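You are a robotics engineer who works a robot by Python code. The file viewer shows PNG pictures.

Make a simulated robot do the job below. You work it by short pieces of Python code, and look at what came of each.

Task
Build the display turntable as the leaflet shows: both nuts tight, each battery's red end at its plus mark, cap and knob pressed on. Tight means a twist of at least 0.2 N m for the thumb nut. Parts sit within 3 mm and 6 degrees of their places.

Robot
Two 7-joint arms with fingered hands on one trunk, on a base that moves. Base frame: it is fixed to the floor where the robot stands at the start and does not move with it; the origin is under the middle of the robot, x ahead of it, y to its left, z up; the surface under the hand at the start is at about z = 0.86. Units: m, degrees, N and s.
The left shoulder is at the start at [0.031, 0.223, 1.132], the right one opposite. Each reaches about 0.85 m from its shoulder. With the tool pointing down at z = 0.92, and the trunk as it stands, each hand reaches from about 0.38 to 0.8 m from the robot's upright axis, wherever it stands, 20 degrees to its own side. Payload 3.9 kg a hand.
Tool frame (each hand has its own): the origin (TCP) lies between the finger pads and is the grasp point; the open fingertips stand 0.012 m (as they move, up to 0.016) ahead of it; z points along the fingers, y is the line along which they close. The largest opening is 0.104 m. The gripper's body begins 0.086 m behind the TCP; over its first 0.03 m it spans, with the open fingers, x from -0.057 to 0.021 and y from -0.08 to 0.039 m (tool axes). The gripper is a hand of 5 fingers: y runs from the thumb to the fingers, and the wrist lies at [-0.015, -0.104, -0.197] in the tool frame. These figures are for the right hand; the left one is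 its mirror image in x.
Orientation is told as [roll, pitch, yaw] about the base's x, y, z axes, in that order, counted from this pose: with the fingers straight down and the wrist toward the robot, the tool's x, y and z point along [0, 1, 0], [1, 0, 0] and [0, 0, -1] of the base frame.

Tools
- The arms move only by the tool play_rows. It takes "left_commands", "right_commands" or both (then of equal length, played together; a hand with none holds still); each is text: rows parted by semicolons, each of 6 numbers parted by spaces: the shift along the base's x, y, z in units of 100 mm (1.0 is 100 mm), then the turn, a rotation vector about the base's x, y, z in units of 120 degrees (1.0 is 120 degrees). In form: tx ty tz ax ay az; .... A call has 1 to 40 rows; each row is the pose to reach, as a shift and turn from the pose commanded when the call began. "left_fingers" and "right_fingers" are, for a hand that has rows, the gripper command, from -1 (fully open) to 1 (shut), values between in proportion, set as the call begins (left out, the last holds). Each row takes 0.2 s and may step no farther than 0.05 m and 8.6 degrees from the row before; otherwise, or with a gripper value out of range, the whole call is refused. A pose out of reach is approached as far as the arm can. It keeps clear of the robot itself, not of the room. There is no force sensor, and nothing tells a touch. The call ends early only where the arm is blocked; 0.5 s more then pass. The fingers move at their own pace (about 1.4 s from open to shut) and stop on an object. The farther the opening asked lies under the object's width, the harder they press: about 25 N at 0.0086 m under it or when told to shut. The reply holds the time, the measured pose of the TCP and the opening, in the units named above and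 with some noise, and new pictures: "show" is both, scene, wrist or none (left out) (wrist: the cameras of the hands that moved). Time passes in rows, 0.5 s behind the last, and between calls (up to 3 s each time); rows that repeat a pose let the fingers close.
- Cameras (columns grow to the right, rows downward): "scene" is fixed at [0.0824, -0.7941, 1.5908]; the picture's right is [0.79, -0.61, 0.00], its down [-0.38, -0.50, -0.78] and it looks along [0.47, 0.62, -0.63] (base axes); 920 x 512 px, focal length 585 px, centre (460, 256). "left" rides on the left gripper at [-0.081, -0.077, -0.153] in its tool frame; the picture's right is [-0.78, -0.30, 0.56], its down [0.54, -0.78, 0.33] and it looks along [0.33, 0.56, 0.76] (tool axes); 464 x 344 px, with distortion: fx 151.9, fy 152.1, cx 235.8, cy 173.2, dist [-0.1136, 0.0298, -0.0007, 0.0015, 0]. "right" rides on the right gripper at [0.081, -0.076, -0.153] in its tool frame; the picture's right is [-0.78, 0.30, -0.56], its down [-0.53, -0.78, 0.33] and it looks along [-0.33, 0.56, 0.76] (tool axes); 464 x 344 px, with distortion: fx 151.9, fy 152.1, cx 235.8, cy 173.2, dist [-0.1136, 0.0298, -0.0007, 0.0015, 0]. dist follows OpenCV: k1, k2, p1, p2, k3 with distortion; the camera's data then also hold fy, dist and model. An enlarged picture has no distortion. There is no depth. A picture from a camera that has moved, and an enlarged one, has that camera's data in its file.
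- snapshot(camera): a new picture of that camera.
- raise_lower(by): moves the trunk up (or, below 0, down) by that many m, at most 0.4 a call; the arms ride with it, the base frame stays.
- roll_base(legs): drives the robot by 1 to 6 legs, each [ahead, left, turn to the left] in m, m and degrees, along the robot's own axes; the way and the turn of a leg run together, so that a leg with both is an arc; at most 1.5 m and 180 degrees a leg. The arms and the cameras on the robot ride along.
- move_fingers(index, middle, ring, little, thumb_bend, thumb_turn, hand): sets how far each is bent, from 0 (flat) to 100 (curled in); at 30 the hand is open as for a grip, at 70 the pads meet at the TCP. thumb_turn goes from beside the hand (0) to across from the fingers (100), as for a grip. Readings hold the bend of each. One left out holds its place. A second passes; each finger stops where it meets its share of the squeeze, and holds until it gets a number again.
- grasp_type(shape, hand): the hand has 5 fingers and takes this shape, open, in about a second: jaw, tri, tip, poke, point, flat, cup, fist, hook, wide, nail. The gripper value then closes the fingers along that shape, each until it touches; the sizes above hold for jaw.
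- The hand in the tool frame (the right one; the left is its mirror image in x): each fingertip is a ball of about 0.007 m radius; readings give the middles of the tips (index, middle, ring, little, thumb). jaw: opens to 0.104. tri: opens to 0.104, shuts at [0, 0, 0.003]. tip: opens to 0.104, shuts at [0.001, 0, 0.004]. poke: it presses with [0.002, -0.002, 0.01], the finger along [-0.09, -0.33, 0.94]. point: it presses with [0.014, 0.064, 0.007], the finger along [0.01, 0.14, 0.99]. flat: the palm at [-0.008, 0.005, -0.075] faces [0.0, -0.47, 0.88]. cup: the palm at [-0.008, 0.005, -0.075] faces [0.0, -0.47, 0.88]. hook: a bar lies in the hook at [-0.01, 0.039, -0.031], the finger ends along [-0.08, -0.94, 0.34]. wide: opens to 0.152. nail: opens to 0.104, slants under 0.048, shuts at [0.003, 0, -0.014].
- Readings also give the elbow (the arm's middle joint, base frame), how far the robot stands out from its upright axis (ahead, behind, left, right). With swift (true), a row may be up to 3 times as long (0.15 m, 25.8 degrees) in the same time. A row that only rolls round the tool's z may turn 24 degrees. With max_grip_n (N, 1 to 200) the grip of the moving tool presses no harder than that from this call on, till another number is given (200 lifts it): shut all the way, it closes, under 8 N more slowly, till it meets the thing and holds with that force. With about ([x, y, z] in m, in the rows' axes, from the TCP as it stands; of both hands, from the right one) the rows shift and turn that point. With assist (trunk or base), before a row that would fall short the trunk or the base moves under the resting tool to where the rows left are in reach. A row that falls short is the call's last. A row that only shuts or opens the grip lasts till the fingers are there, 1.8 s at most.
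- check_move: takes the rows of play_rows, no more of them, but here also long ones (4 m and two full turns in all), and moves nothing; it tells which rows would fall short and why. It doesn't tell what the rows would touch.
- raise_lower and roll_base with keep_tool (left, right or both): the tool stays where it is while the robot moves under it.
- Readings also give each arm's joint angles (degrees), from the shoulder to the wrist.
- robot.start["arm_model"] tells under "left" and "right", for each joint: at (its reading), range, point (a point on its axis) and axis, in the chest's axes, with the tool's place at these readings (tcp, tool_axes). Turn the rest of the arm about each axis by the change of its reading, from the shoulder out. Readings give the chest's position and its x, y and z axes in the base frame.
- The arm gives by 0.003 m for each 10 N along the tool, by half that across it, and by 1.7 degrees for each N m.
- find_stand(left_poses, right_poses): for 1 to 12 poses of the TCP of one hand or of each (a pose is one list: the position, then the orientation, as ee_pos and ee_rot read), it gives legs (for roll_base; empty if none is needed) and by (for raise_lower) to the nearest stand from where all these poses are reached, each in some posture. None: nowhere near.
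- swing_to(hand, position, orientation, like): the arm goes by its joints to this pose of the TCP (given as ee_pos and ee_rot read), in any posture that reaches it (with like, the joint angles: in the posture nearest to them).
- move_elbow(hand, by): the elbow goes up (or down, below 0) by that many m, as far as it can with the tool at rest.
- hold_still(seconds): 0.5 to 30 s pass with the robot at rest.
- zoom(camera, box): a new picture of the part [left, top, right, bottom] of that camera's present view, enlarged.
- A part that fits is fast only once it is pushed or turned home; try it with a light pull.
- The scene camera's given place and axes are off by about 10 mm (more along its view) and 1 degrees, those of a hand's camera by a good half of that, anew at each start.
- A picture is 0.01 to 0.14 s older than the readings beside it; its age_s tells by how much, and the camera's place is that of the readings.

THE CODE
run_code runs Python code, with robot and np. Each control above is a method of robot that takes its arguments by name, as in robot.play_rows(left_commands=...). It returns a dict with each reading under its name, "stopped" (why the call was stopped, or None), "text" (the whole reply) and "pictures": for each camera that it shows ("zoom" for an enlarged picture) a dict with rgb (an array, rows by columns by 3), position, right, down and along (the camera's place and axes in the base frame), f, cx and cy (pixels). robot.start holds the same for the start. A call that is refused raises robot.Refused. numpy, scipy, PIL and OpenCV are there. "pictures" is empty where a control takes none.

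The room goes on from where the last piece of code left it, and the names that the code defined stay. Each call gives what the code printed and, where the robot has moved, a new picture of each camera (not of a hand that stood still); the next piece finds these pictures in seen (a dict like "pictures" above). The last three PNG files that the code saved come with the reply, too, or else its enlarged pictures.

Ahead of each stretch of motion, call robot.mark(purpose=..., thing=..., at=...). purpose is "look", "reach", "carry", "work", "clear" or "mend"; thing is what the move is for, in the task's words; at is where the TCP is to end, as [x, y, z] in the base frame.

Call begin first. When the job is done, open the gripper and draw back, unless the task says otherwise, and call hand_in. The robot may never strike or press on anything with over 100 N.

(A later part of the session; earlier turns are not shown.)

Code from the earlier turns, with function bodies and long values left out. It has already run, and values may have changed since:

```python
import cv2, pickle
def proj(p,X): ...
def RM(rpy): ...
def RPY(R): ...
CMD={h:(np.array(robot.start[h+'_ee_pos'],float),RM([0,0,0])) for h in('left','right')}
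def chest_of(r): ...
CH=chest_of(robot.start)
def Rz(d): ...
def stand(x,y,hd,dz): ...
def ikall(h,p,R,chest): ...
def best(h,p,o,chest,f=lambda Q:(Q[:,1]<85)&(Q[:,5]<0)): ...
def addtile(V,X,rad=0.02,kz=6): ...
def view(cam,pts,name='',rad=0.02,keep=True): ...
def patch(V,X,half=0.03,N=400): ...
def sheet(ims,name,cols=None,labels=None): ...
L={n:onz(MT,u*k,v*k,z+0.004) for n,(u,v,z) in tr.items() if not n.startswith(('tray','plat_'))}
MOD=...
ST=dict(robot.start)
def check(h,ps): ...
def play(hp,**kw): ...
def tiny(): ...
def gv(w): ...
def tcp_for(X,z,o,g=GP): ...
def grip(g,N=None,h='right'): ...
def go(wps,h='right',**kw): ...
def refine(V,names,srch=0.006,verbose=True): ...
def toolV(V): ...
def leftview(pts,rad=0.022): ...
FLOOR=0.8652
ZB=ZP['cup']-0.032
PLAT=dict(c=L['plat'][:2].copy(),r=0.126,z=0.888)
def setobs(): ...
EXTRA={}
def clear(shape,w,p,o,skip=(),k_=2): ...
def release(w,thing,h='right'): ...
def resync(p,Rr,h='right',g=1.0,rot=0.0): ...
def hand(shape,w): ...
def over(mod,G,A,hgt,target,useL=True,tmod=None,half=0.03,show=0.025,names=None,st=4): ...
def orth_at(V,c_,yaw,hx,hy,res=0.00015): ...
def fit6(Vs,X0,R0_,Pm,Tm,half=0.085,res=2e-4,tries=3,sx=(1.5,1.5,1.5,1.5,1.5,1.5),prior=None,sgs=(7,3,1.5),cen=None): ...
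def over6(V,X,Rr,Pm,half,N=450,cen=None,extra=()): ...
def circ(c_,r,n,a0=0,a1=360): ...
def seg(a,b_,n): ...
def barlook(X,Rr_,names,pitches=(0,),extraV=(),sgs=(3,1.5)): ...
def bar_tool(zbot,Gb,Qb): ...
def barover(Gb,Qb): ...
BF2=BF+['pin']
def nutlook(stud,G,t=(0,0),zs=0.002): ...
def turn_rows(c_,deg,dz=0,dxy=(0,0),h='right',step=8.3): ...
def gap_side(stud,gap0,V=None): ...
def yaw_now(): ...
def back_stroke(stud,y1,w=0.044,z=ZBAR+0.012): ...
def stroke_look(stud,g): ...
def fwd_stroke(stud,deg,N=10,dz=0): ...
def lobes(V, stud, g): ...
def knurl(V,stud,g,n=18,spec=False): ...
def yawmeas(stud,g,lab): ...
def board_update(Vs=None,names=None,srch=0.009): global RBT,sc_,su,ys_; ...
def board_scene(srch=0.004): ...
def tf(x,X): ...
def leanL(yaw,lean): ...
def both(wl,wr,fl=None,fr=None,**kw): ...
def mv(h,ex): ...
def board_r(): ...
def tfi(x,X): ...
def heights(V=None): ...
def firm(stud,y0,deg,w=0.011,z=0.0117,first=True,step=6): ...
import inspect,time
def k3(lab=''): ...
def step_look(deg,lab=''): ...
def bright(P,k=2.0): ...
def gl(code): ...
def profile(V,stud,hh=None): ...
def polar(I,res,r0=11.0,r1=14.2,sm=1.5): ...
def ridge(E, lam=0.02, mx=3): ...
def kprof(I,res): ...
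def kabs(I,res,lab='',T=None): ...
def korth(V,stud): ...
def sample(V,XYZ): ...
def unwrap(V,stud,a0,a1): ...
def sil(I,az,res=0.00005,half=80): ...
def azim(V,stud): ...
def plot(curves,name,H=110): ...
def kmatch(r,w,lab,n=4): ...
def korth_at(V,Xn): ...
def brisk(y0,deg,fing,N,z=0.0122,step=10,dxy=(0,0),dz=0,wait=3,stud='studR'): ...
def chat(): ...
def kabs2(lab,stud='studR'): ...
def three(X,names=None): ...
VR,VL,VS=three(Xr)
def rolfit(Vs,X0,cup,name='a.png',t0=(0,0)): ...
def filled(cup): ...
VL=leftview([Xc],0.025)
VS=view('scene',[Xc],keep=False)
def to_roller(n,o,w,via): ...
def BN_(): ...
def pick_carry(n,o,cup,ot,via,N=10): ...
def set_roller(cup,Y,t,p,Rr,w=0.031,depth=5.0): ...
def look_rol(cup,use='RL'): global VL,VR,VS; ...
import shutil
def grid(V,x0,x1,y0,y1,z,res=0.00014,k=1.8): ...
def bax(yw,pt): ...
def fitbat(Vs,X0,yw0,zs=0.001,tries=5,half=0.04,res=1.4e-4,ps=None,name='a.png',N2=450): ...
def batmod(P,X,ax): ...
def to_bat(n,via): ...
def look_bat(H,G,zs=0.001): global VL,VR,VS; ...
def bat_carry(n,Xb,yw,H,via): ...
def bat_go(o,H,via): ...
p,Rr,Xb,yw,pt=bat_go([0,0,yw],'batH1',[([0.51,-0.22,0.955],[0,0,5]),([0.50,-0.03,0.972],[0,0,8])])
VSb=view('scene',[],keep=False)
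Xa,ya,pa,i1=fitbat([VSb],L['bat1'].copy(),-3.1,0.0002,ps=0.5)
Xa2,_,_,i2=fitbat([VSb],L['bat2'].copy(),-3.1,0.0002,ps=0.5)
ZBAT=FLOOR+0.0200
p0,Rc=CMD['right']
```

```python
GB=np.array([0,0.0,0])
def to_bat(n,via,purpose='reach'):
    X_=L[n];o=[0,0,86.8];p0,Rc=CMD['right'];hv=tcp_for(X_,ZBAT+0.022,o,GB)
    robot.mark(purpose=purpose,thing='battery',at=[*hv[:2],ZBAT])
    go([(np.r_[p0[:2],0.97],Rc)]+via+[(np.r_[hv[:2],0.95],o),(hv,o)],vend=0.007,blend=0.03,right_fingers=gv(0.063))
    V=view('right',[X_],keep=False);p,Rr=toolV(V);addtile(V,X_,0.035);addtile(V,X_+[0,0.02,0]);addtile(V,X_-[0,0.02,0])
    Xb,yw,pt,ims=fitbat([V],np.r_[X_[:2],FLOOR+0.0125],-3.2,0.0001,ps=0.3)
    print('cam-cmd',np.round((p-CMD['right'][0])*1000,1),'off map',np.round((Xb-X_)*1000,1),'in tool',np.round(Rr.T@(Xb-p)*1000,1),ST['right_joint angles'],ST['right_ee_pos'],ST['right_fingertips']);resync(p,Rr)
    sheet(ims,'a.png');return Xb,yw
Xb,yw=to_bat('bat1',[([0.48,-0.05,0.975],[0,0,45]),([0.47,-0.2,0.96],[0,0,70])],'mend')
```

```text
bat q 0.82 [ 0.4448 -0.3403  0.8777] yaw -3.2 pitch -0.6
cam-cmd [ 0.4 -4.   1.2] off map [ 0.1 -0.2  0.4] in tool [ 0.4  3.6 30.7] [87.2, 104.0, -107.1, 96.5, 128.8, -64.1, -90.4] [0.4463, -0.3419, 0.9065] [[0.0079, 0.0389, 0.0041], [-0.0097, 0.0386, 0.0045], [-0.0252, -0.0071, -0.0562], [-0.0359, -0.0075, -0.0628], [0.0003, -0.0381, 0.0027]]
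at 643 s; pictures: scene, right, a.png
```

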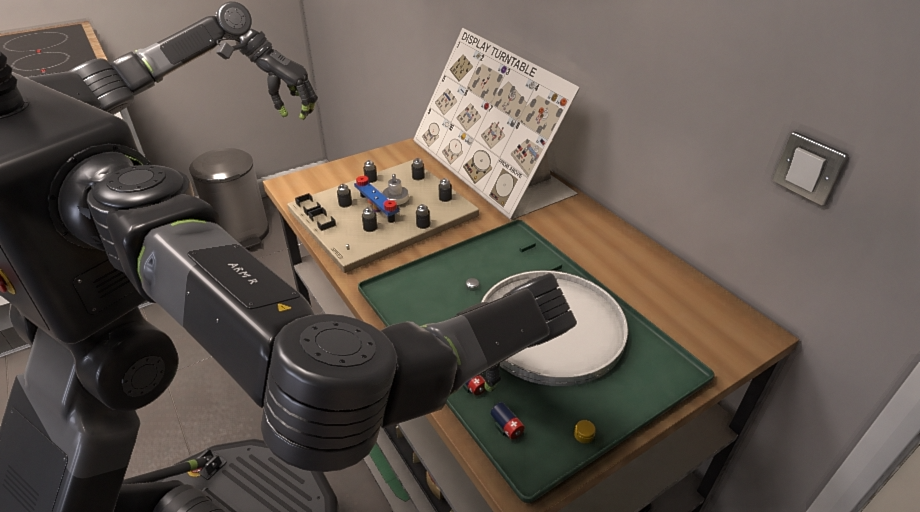

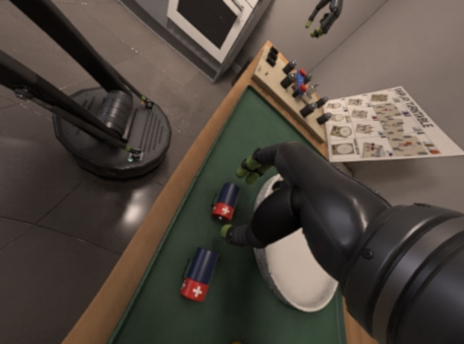

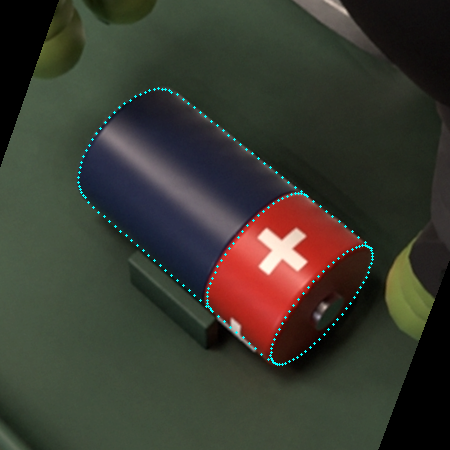

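```python
GB=np.array([-0.0005,0.0003,0])
def bat_take(Xb,yw):
    o=[0,0,90+yw];go([(tcp_for(Xb,ZBAT,o,GB),o)],vend=0.005);grip(1,12);print('w',ST['right_gripper_width'],ST['right_fingertips'][:2],ST['right_fingertips'][4]);assert 0.04<ST['right_gripper_width']<0.056
    return o
def bat_held():
    V=view('right',[],keep=False);p,Rr=toolV(V);X_=p+Rr@[-0.0005,0.0003,ZBAT-FLOOR-0.0125]
    for dy in(0,0.022,-0.022):addtile(V,X_+[0,dy,0],0.02)
    Xh,yw,pt,ims=fitbat([V],X_,RPY(Rr)[2]-90,0.001);sheet(ims,'a.png');G=Rr.T@(Xh-p);print('in tool',np.round(G*1000,1),'w',ST['right_gripper_width']);return G
o=bat_take(Xb,yw);robot.mark(purpose='carry',thing='battery',at=(L['batH1']+[0,0,0.012]).tolist())
p0,Rc=CMD['right'];play({'right':[(p0+[0,0,z],Rc) for z in(0.006,0.016,0.028)]});G=bat_held()
```

```text
w 0.0445 [[0.0088, 0.0286, 0.0037], [-0.0069, 0.0287, 0.004]] [0.0005, -0.0308, 0.0033]
bat q 0.75 [ 0.4459 -0.3382  0.9028] yaw -4.3 pitch -0.2
in tool [-0.9  0.8  8.6] w 0.044
at 647 s; pictures: scene, right, a.png
```

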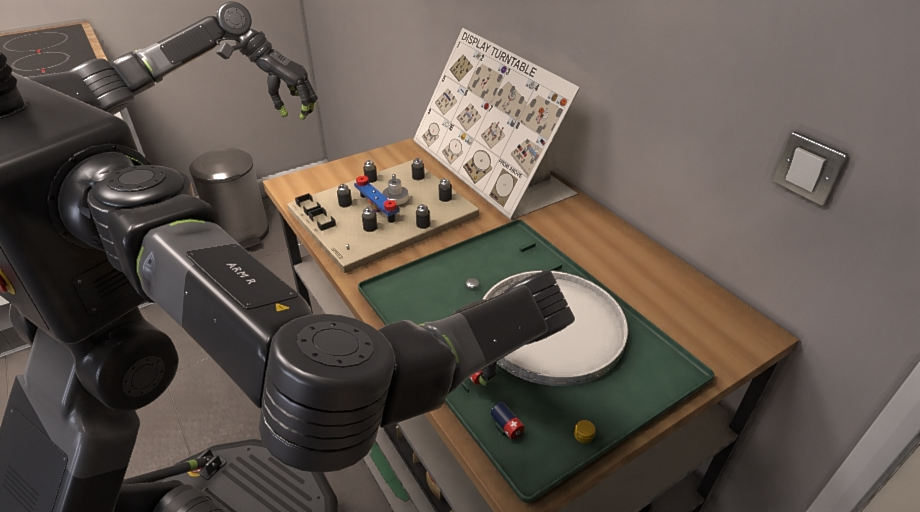

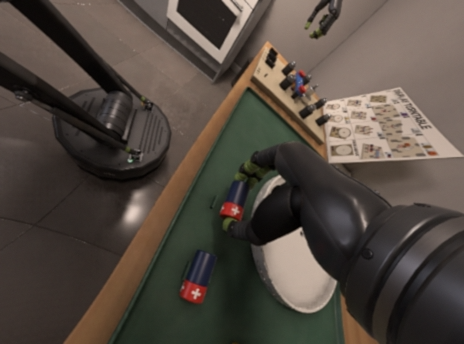

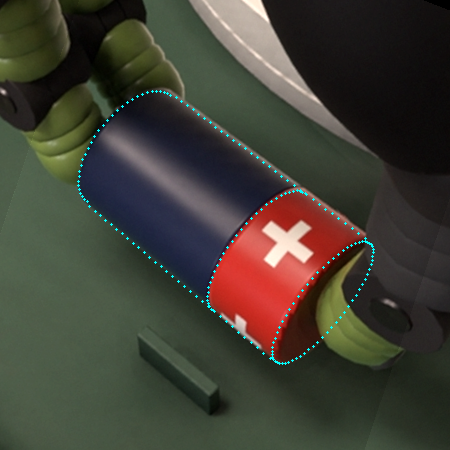

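```python
def look_bat(H,G,zs=0.001):
    global VR,VL,VS
    p,Rr=CMD['right'];VR=view('right',[],keep=False);refine(VR,BF2,0.006);VL=leftview([]);refine(VL,BF2);VS=view('scene',[],keep=False)
    p,Rr=toolV(VR);resync(p,Rr);X_=p+Rr@G
    for V in(VR,VL):
        for dy in(0,0.022,-0.022):addtile(V,X_+[0,dy,0],0.02);addtile(V,L[H]+[0,dy,0],0.02)
    Xb,yw,pt,ims=fitbat([VR,VL],X_,RPY(Rr)[2]-90,zs,N2=600)
    print('in tool',np.round(Rr.T@(Xb-p)*1000,1),'battery-holder',np.round((Xb-L[H])*1000,1),'w',ST['right_gripper_width'])
    for P in ims:
        for a,b in HSEG:
            for u,v in proj(P,L[H]+[0,0,0.001]+seg(a,b,25)[0]/1000):cv2.circle(P['rgb'],(int(round(u)),int(round(v))),0,(255,255,0),-1)
    sheet(ims,'a.png');return p,Rr,Xb,yw,pt
HSEG=[([sx*13.95,sy*12.3,0],[sx*13.95,sy*26.3,0]) for sx in(1,-1) for sy in(1,-1)]+[([-13.95,sy*26.3,0],[13.95,sy*26.3,0]) for sy in(1,-1)]
def bat_go(H,G,dy,via):
    ot=[0,0,89.9-dy];tp=L[H]+[0,0,0.019]-RM(ot)@G;p0,Rc=CMD['right']
    go([(np.r_[p0[:2],0.945],Rc)]+via+[(np.r_[tp[:2],0.965],ot),(tp,ot)],vend=0.005,blend=0.03,acc=0.011)
    return look_bat(H,G)
p,Rr,Xb,yw,pt=bat_go('batH1',G,-1.0,[([0.45,-0.05,0.965],[0,0,88])])
```

```text
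too few []
left n 4 med 0.06 max 0.11 d [0.2 2.1 0. ] [-0.08 -0.01 -0.01]
bat q 0.48 [0.442  0.232  0.9141] yaw 1.0 pitch 0.4
in tool [-1.1  0.   7.7] battery-holder [ 0.6  0.7 18.3] w 0.0436
at 652 s; pictures: scene, right, a.png
```

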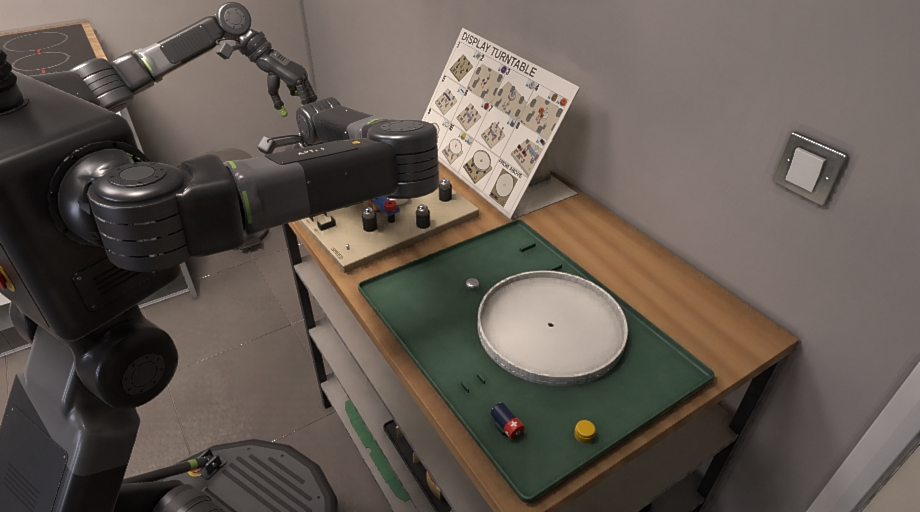

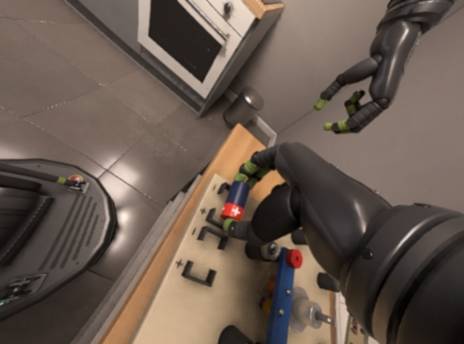

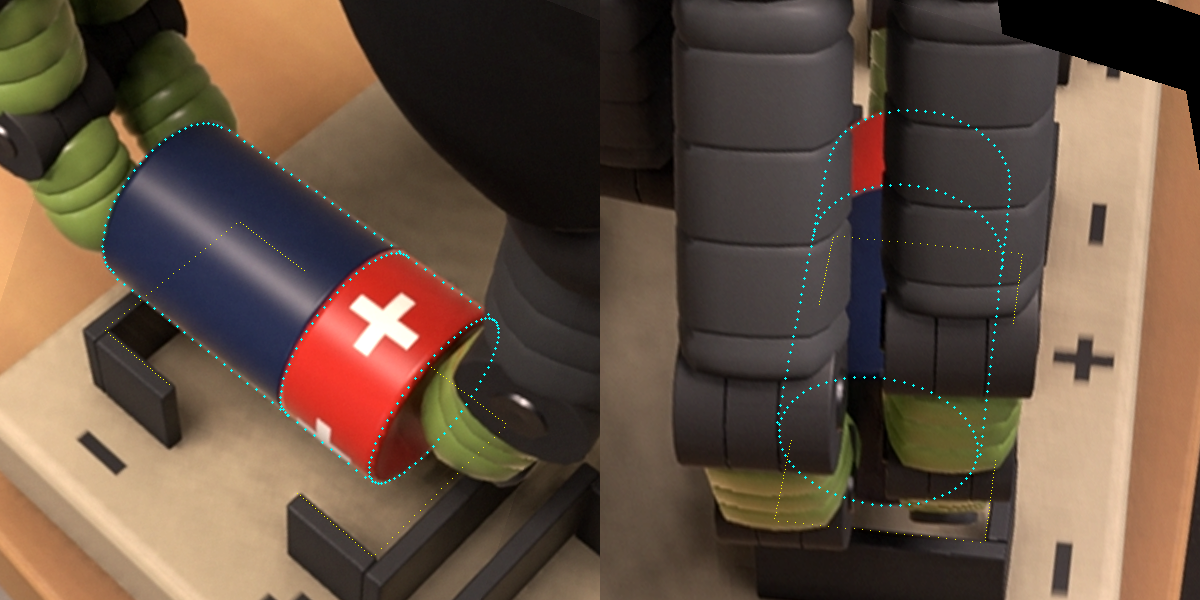

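```python
def bat_down(H,p,Rr,Xb,yw,pt,tot):
    Q=Rz(-0.1-yw);p0,Rc=CMD['right'];pn_=np.r_[L[H][:2],Xb[2]]+Q@(p0-Xb)
    play({'right':[(pn_-[0,0,z/1000],Q@Rc) for z in(1.5,4,7,10,tot-1,tot)]})
    G=Rr.T@(Xb-p);V=view('right',[],keep=False);p2,R2=toolV(V);X_=p2+R2@G
    for dy in(0,0.022,-0.022):addtile(V,X_+[0,dy,0],0.02)
    X2,y2,pt2,ims=fitbat([V],X_,-0.1,0.001,N2=600);print('battery-holder',np.round((X2-L[H])*1000,1),'in tool',np.round(R2.T@(X2-p2)*1000,1),'cam-cmd',np.round((p2-CMD['right'][0])*1000,1))
    P=ims[0]
    for a,b in HSEG:
        for u,v in proj(P,L[H]+[0,0,0.001]+seg(a,b,25)[0]/1000):cv2.circle(P['rgb'],(int(round(u)),int(round(v))),0,(255,255,0),-1)
    VS=view('scene',[X_],keep=False);sheet([P,bright(patch(VS,X_,0.04,600),1.5)],'a.png')
bat_down('batH1',p,Rr,Xb,yw,pt,13.5)
```

```text
bat q 0.75 [0.4423 0.2302 0.9007] yaw -0.1 pitch 0.7
battery-holder [ 0.9 -1.1  4.9] in tool [-1.3 -0.6  8.4] cam-cmd [ 0.8 -0.4  0.8]
at 653 s; pictures: scene, right, a.png
```

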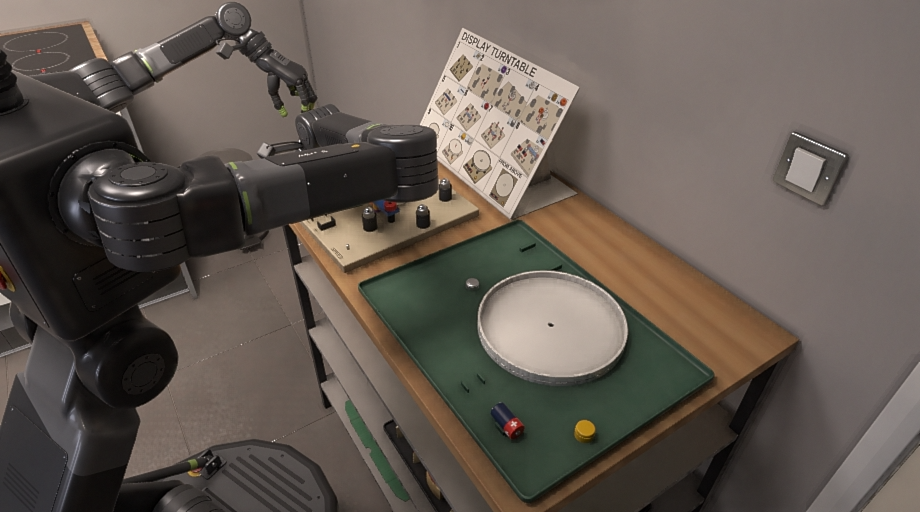

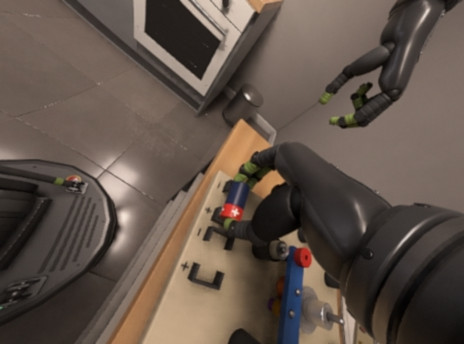

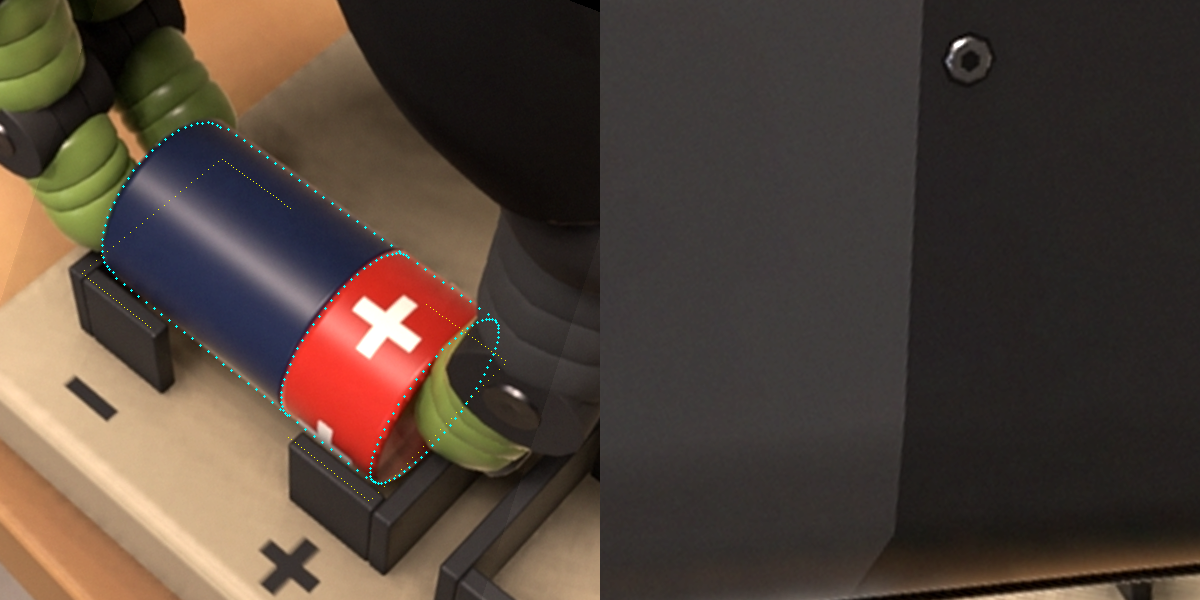

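```python
def holder_model(dys=(0,),nb=1):
    S=[]
    for dy in dys:
        for sy in(1,-1):
            S+=[([-16.65,dy+sy*12.3,1],[-16.65,dy+sy*29.1,1],10),([-13.95,dy+sy*12.3,1],[-13.95,dy+sy*26,1],6),([-16.65,dy+sy*12.3,-13],[-16.65,dy+sy*29.1,-13],10),([-16.65,dy+sy*12.3,1],[-13.95,dy+sy*12.3,1],3)]
        S+=[([-16.65,dy-12.3,1],[-16.65,dy-12.3,-13],10),([-13.95,dy+12.3,1],[-13.95,dy+12.3,-13],8),([-16.65,dy+29.1,1],[-16.65,dy+29.1,-13],10),([-16.65,dy-29.1,-13],[0,dy-29.1,-13],8)]
    P_=[seg(np.array(a)/1000,np.array(b)/1000,n) for a,b,n in S];return np.vstack([a for a,b in P_]),np.vstack([b for a,b in P_])
def holder_fix(V,H,dys):
    Pm,Tm=holder_model(dys)
    for dy in np.arange(min(dys)-25,max(dys)+26,17):addtile(V,L[H]+[-0.015,dy/1000,-0.005],0.015)
    cen=L[H]+[-0.01,np.mean(dys)/1000,0]
    Xh,Rh,q=fit6([V],L[H],np.eye(3),Pm,Tm,half=0.07,res=1.6e-4,prior=np.array([4,4,0.5,0.15,0.15,0.15]),sx=(1,1,.2,0,0,0),cen=cen)
    print('holder q %.2f'%q,'seen off',np.round((Xh-L[H])*1000,1));V['C']=V['C']-(Xh-L[H]);return over6(V,L[H],np.eye(3),Pm,0.06,700,cen)
V=view('right',[],keep=False);Ph=holder_fix(V,'batH1',(0,-66.3));p,Rr=toolV(V);X_=p+Rr@[-0.001,0,0.008]
for dy in(0,0.022,-0.022):addtile(V,X_+[0,dy,0],0.02)
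X2,y2,pt2,ims=fitbat([V],X_,-0.1,0.0005);print('battery-holder',np.round((X2-L['batH1'])*1000,1),np.round(Rr.T@(X2-p)*1000,1))
sheet([Ph,ims[0]],'a.png')
```

```text
holder q 0.84 seen off [ 1.7 -1.2 -0.1]
bat q 0.74 [0.4405 0.2313 0.9009] yaw -0.1 pitch 0.5
battery-holder [-0.9  0.   5.1] [-1.1 -0.7  8.3]
at 653 s; pictures: a.png
```

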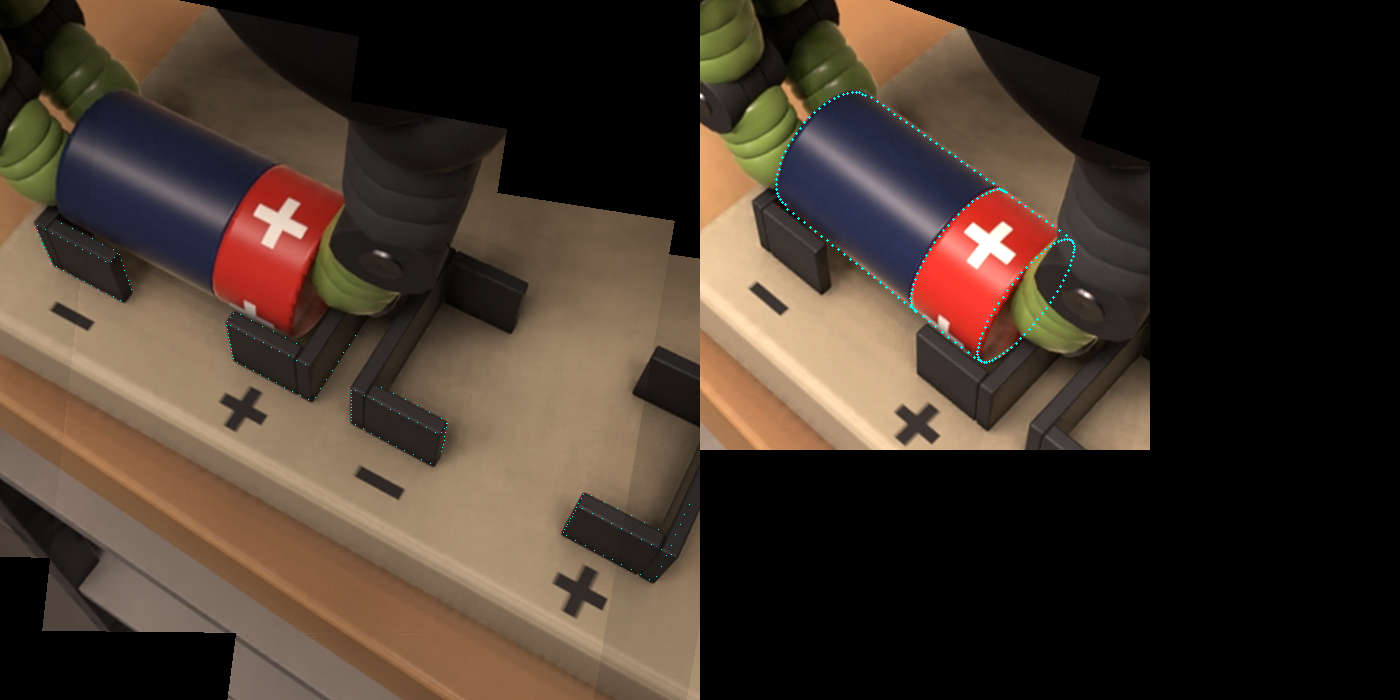

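```python
resync(p,Rr);robot.mark(purpose='clear',thing='battery',at=CMD['right'][0].tolist())
p0,Rc=CMD['right'];play({'right':[(p0+[0.0005,0,0],Rc)]},right_fingers=gv(0.055))
def bat_check(H,dys):
    V=view('right',[],keep=False);Ph=holder_fix(V,H,dys)
    for dy in(0,0.022,-0.022):addtile(V,L[H]+[0,dy,0],0.02)
    X2,y2,pt2,ims=fitbat([V],L[H].copy(),-0.1,0.001,N2=700);print('battery-holder',np.round((X2-L[H])*1000,1));sheet([Ph,ims[0]],'a.png');return V
V=bat_check('batH1',(0,-66.3))
```

```text
holder q 0.85 seen off [ 0.1  0.1 -0.3]
bat q 0.71 [0.4434 0.2325 0.893 ] yaw 0.4 pitch 1.6
battery-holder [ 2.   1.2 -2.8]
at 655 s; pictures: scene, right, a.png
```

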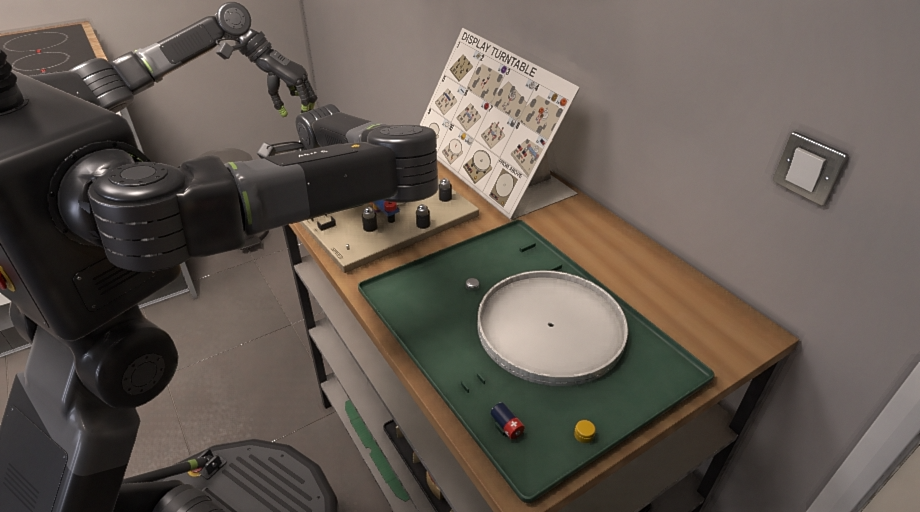

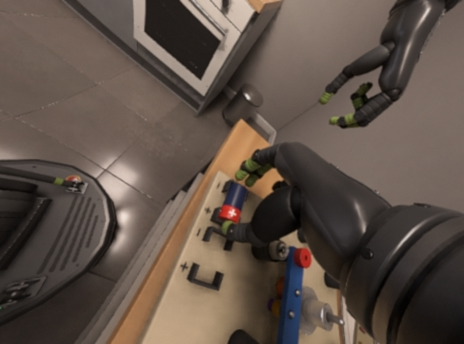

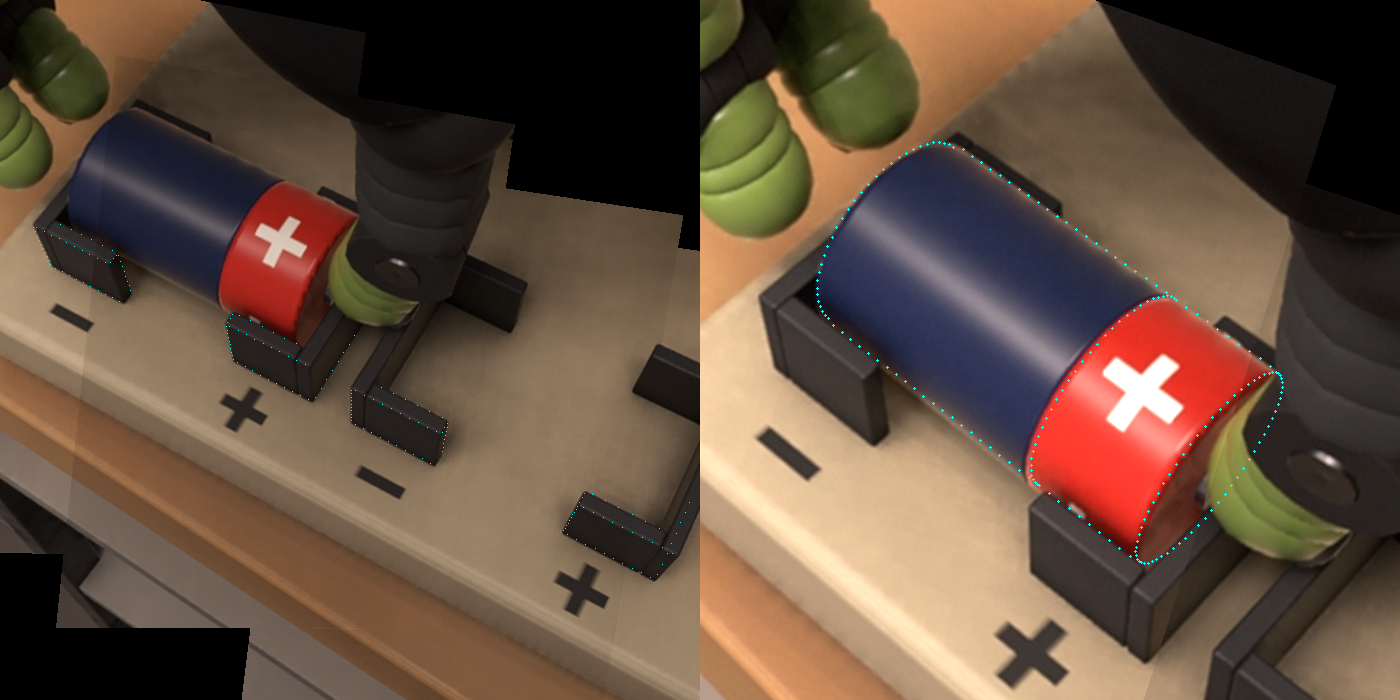

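```python
EXTRA['bat1B']=[(L['batH1'][0],L['batH1'][1]+d,0.013,ZB+0.026) for d in(-0.012,0,0.012)];setobs()
Xb,yw=to_bat('bat2',[([0.45,-0.1,0.97],[0,0,88])])
```

```text
bat q 0.84 [ 0.4386 -0.4288  0.8777] yaw -3.2 pitch -0.3
cam-cmd [ 0.5 -0.2 -1.2] off map [-1.5  1.3  0.3] in tool [ 1.5  1.5 28.3] [85.9, 104.8, -106.6, 80.8, 133.8, -74.4, -104.4] [0.4436, -0.4297, 0.9052] [[0.0091, 0.038, 0.0044], [-0.0097, 0.0379, 0.0045], [-0.0251, -0.0074, -0.0554], [-0.0374, -0.0079, -0.0623], [-0.0001, -0.0407, 0.0025]]
at 660 s; pictures: scene, right, a.png
```

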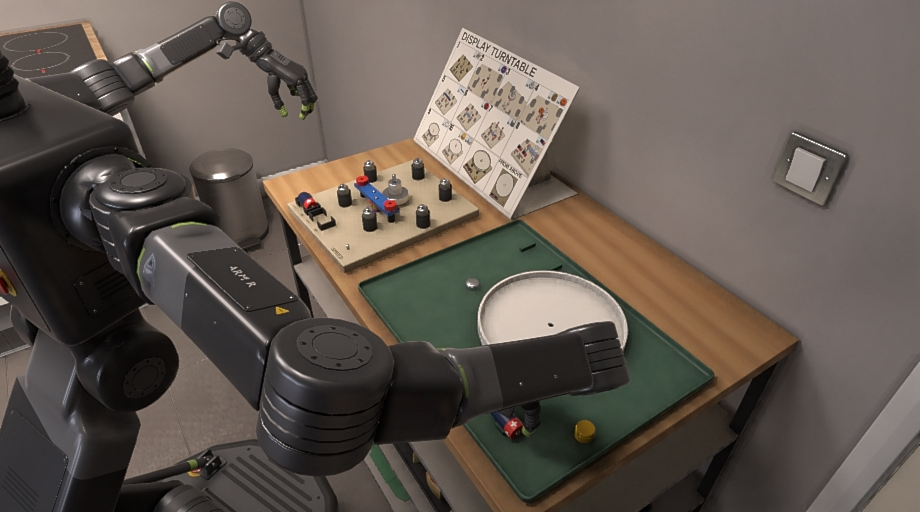

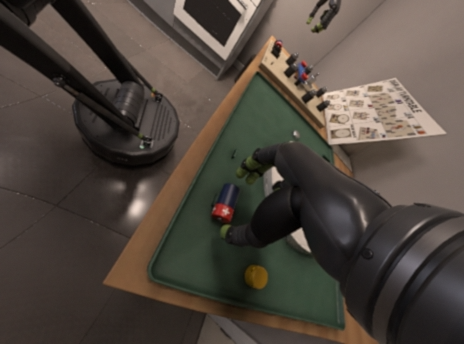

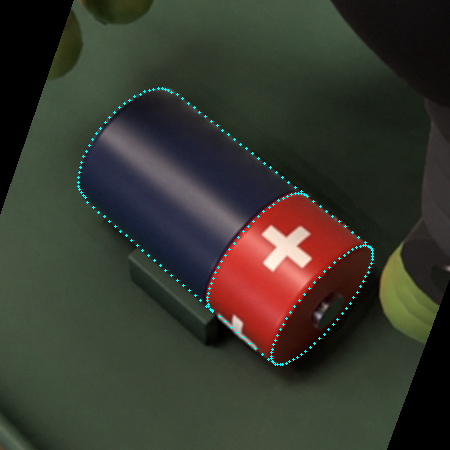

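```python
o=bat_take(Xb,yw);robot.mark(purpose='carry',thing='battery',at=(L['batH2']+[0,0,0.012]).tolist())
G=np.array([-0.001,0.0,0.008]);ot=[0,0,89.9];tp=L['batH2']+[0,0,0.019]-RM(ot)@G;p0,Rc=CMD['right']
go([(np.r_[p0[:2],0.945],Rc),([0.45,-0.1,0.962],[0,0,88]),(np.r_[tp[:2],0.962],ot),(tp,ot)],vend=0.005,blend=0.03,acc=0.01)
def bat_over(H,dys,G):
    V=view('right',[],keep=False);Ph=holder_fix(V,H,dys);p,Rr=toolV(V);X_=p+Rr@G;resync(p,Rr)
    VL=leftview([]);refine(VL,BF2)
    for W in(V,VL):
        for dy in(0,0.022,-0.022):addtile(W,X_+[0,dy,0],0.02)
    X2,y2,pt2,ims=fitbat([V,VL],X_,RPY(Rr)[2]-90,0.0007);print('battery-holder',np.round((X2-L[H])*1000,1),np.round(Rr.T@(X2-p)*1000,1),ST['right_gripper_width'])
    sheet([cv2.resize(Ph['rgb'],(450,450))]+ims,'a.png');return p,Rr,X2,y2,pt2
p,Rr,Xb,yw,pt=bat_over('batH2',(0,),G)
```

```text
w 0.0436 [[0.0084, 0.0284, 0.0041], [-0.009, 0.0281, 0.0038]] [-0.0001, -0.0309, 0.0022]
holder q 0.89 seen off [-0.5  1.3  0.6]
left n 5 med 0.06 max 0.13 d [0.4 1.7 0.3] [-0.07 -0.03  0.03]
bat q 0.46 [0.4411 0.1643 0.914 ] yaw -0.6 pitch -0.3
battery-holder [-0.2 -0.7 18.2] [-0.9 -1.2  9.3] 0.0424
at 669 s; pictures: scene, right, a.png
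```

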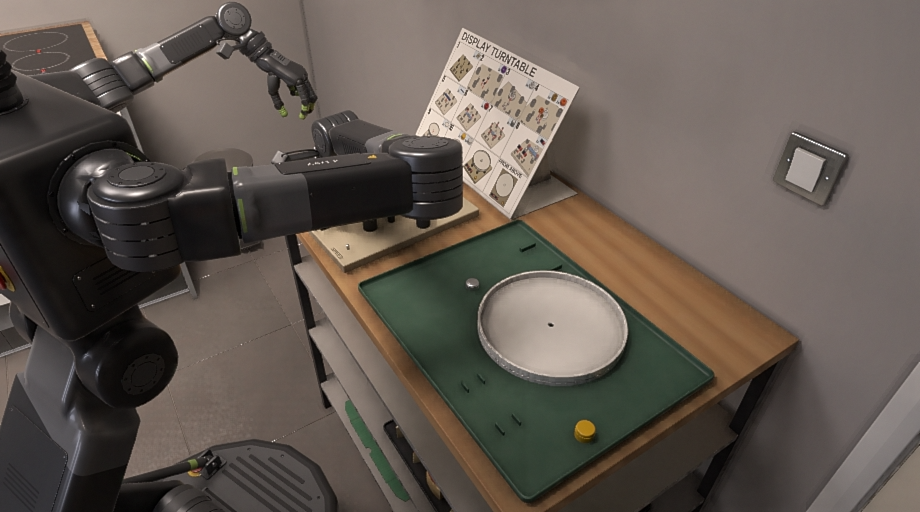

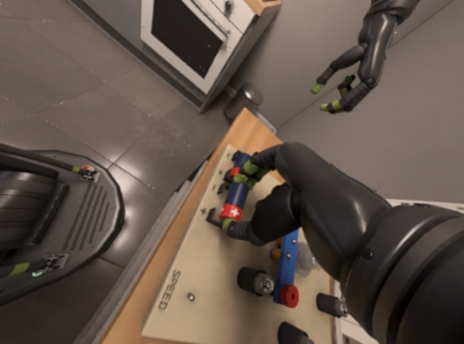

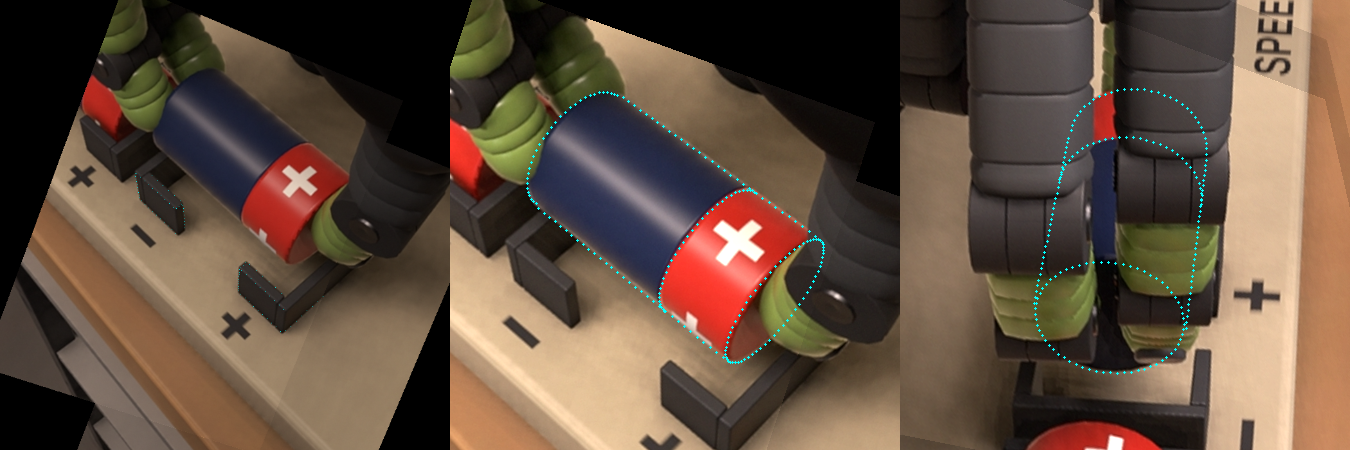

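```python
H='batH2';Q=Rz(-0.1-yw);p0,Rc=CMD['right'];pn_=np.r_[L[H][:2],Xb[2]]+Q@(p0-Xb)
play({'right':[(pn_-[0,0,z/1000],Q@Rc) for z in(1.5,4,7,10,13,14.3)]})
p,Rr,Xb,yw,pt=bat_over(H,(0,),Rr.T@(Xb-p))
```

```text
holder q 0.87 seen off [ 0.3 -0.3  0.4]
left n 5 med 0.09 max 0.17 d [0.3 1.8 0.3] [-0.08 -0.03  0.03]
bat q 0.48 [0.4409 0.1655 0.899 ] yaw -0.1 pitch 1.1
battery-holder [-0.4  0.5  3.2] [-0.8 -1.1  9.6] 0.0428
at 670 s; pictures: scene, right, a.png
```

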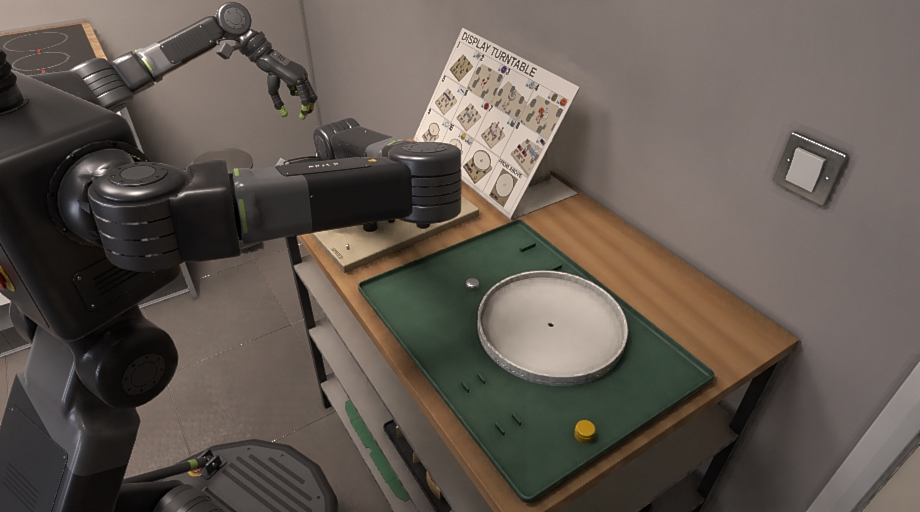

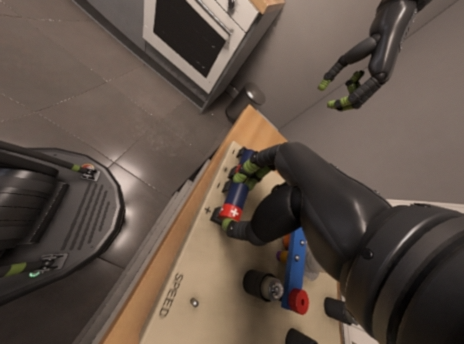

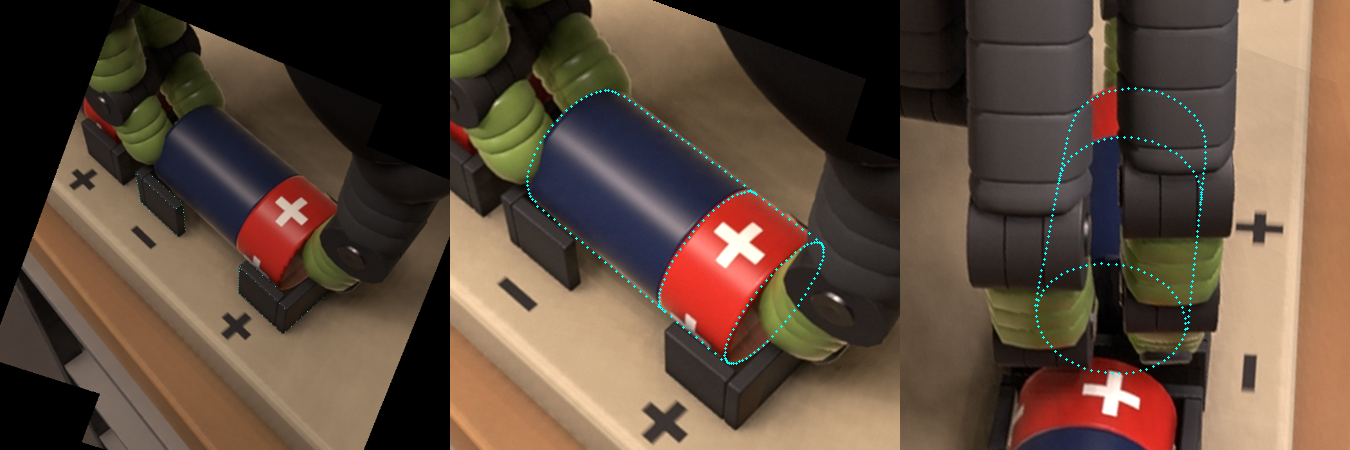

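```python
release(0.052,'battery');V=bat_check('batH2',(0,));shutil.copy('a.png','b.png')
EXTRA['bat2B']=[(L['batH2'][0],L['batH2'][1]+d,0.013,ZB+0.026) for d in(-0.012,0,0.012)];setobs()
VP=view('scene',[],keep=False);c_=L['plat']
for a in np.arange(0,360,30):addtile(VP,c_+[0.125*np.cos(np.radians(a)),0.125*np.sin(np.radians(a)),0.005],0.035)
addtile(VP,c_,0.03);addtile(VP,c_,0.15,2.5)
ims=[bright(patch(VP,c_+[0.125*np.cos(np.radians(a)),0.125*np.sin(np.radians(a)),0.005],0.035,480),1.1) for a in(131,221,311,41)]+[bright(patch(VP,c_,0.02,480),1.1),patch(VP,c_,0.15,480)['rgb']]
sheet(ims,'a.png',3);print(PLAT,MOD['plat']);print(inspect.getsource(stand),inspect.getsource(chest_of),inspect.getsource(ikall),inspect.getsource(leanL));print(CH)
```

```text
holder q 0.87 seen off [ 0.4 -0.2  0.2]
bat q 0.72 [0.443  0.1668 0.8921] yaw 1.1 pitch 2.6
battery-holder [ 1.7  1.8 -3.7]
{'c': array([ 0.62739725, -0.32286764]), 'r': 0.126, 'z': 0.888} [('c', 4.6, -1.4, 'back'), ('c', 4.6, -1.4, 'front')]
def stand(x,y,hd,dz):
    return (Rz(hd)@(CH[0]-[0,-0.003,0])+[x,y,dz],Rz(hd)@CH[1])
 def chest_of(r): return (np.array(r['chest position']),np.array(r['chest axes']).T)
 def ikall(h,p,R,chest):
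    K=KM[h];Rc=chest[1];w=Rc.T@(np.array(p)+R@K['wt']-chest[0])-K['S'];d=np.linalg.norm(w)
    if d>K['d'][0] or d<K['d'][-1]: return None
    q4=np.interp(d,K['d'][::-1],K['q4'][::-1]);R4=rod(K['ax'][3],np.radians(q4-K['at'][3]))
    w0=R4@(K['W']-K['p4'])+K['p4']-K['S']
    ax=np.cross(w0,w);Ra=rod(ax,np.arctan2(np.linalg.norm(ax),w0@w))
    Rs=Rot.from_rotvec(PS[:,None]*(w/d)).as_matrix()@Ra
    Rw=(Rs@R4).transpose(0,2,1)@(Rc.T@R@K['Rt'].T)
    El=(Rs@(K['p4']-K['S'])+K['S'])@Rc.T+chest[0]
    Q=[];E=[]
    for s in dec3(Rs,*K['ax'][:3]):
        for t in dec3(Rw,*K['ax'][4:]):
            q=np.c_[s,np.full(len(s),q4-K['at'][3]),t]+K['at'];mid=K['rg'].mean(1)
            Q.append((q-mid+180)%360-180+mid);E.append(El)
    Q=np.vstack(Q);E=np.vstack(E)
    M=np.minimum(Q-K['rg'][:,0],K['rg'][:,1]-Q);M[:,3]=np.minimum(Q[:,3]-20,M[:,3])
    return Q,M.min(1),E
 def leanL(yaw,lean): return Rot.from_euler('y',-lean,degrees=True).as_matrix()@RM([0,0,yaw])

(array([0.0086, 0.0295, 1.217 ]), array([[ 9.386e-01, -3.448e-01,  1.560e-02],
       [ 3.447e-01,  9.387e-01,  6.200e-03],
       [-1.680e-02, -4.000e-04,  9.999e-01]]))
at 671 s; pictures: scene, right, b.png, a.png
```

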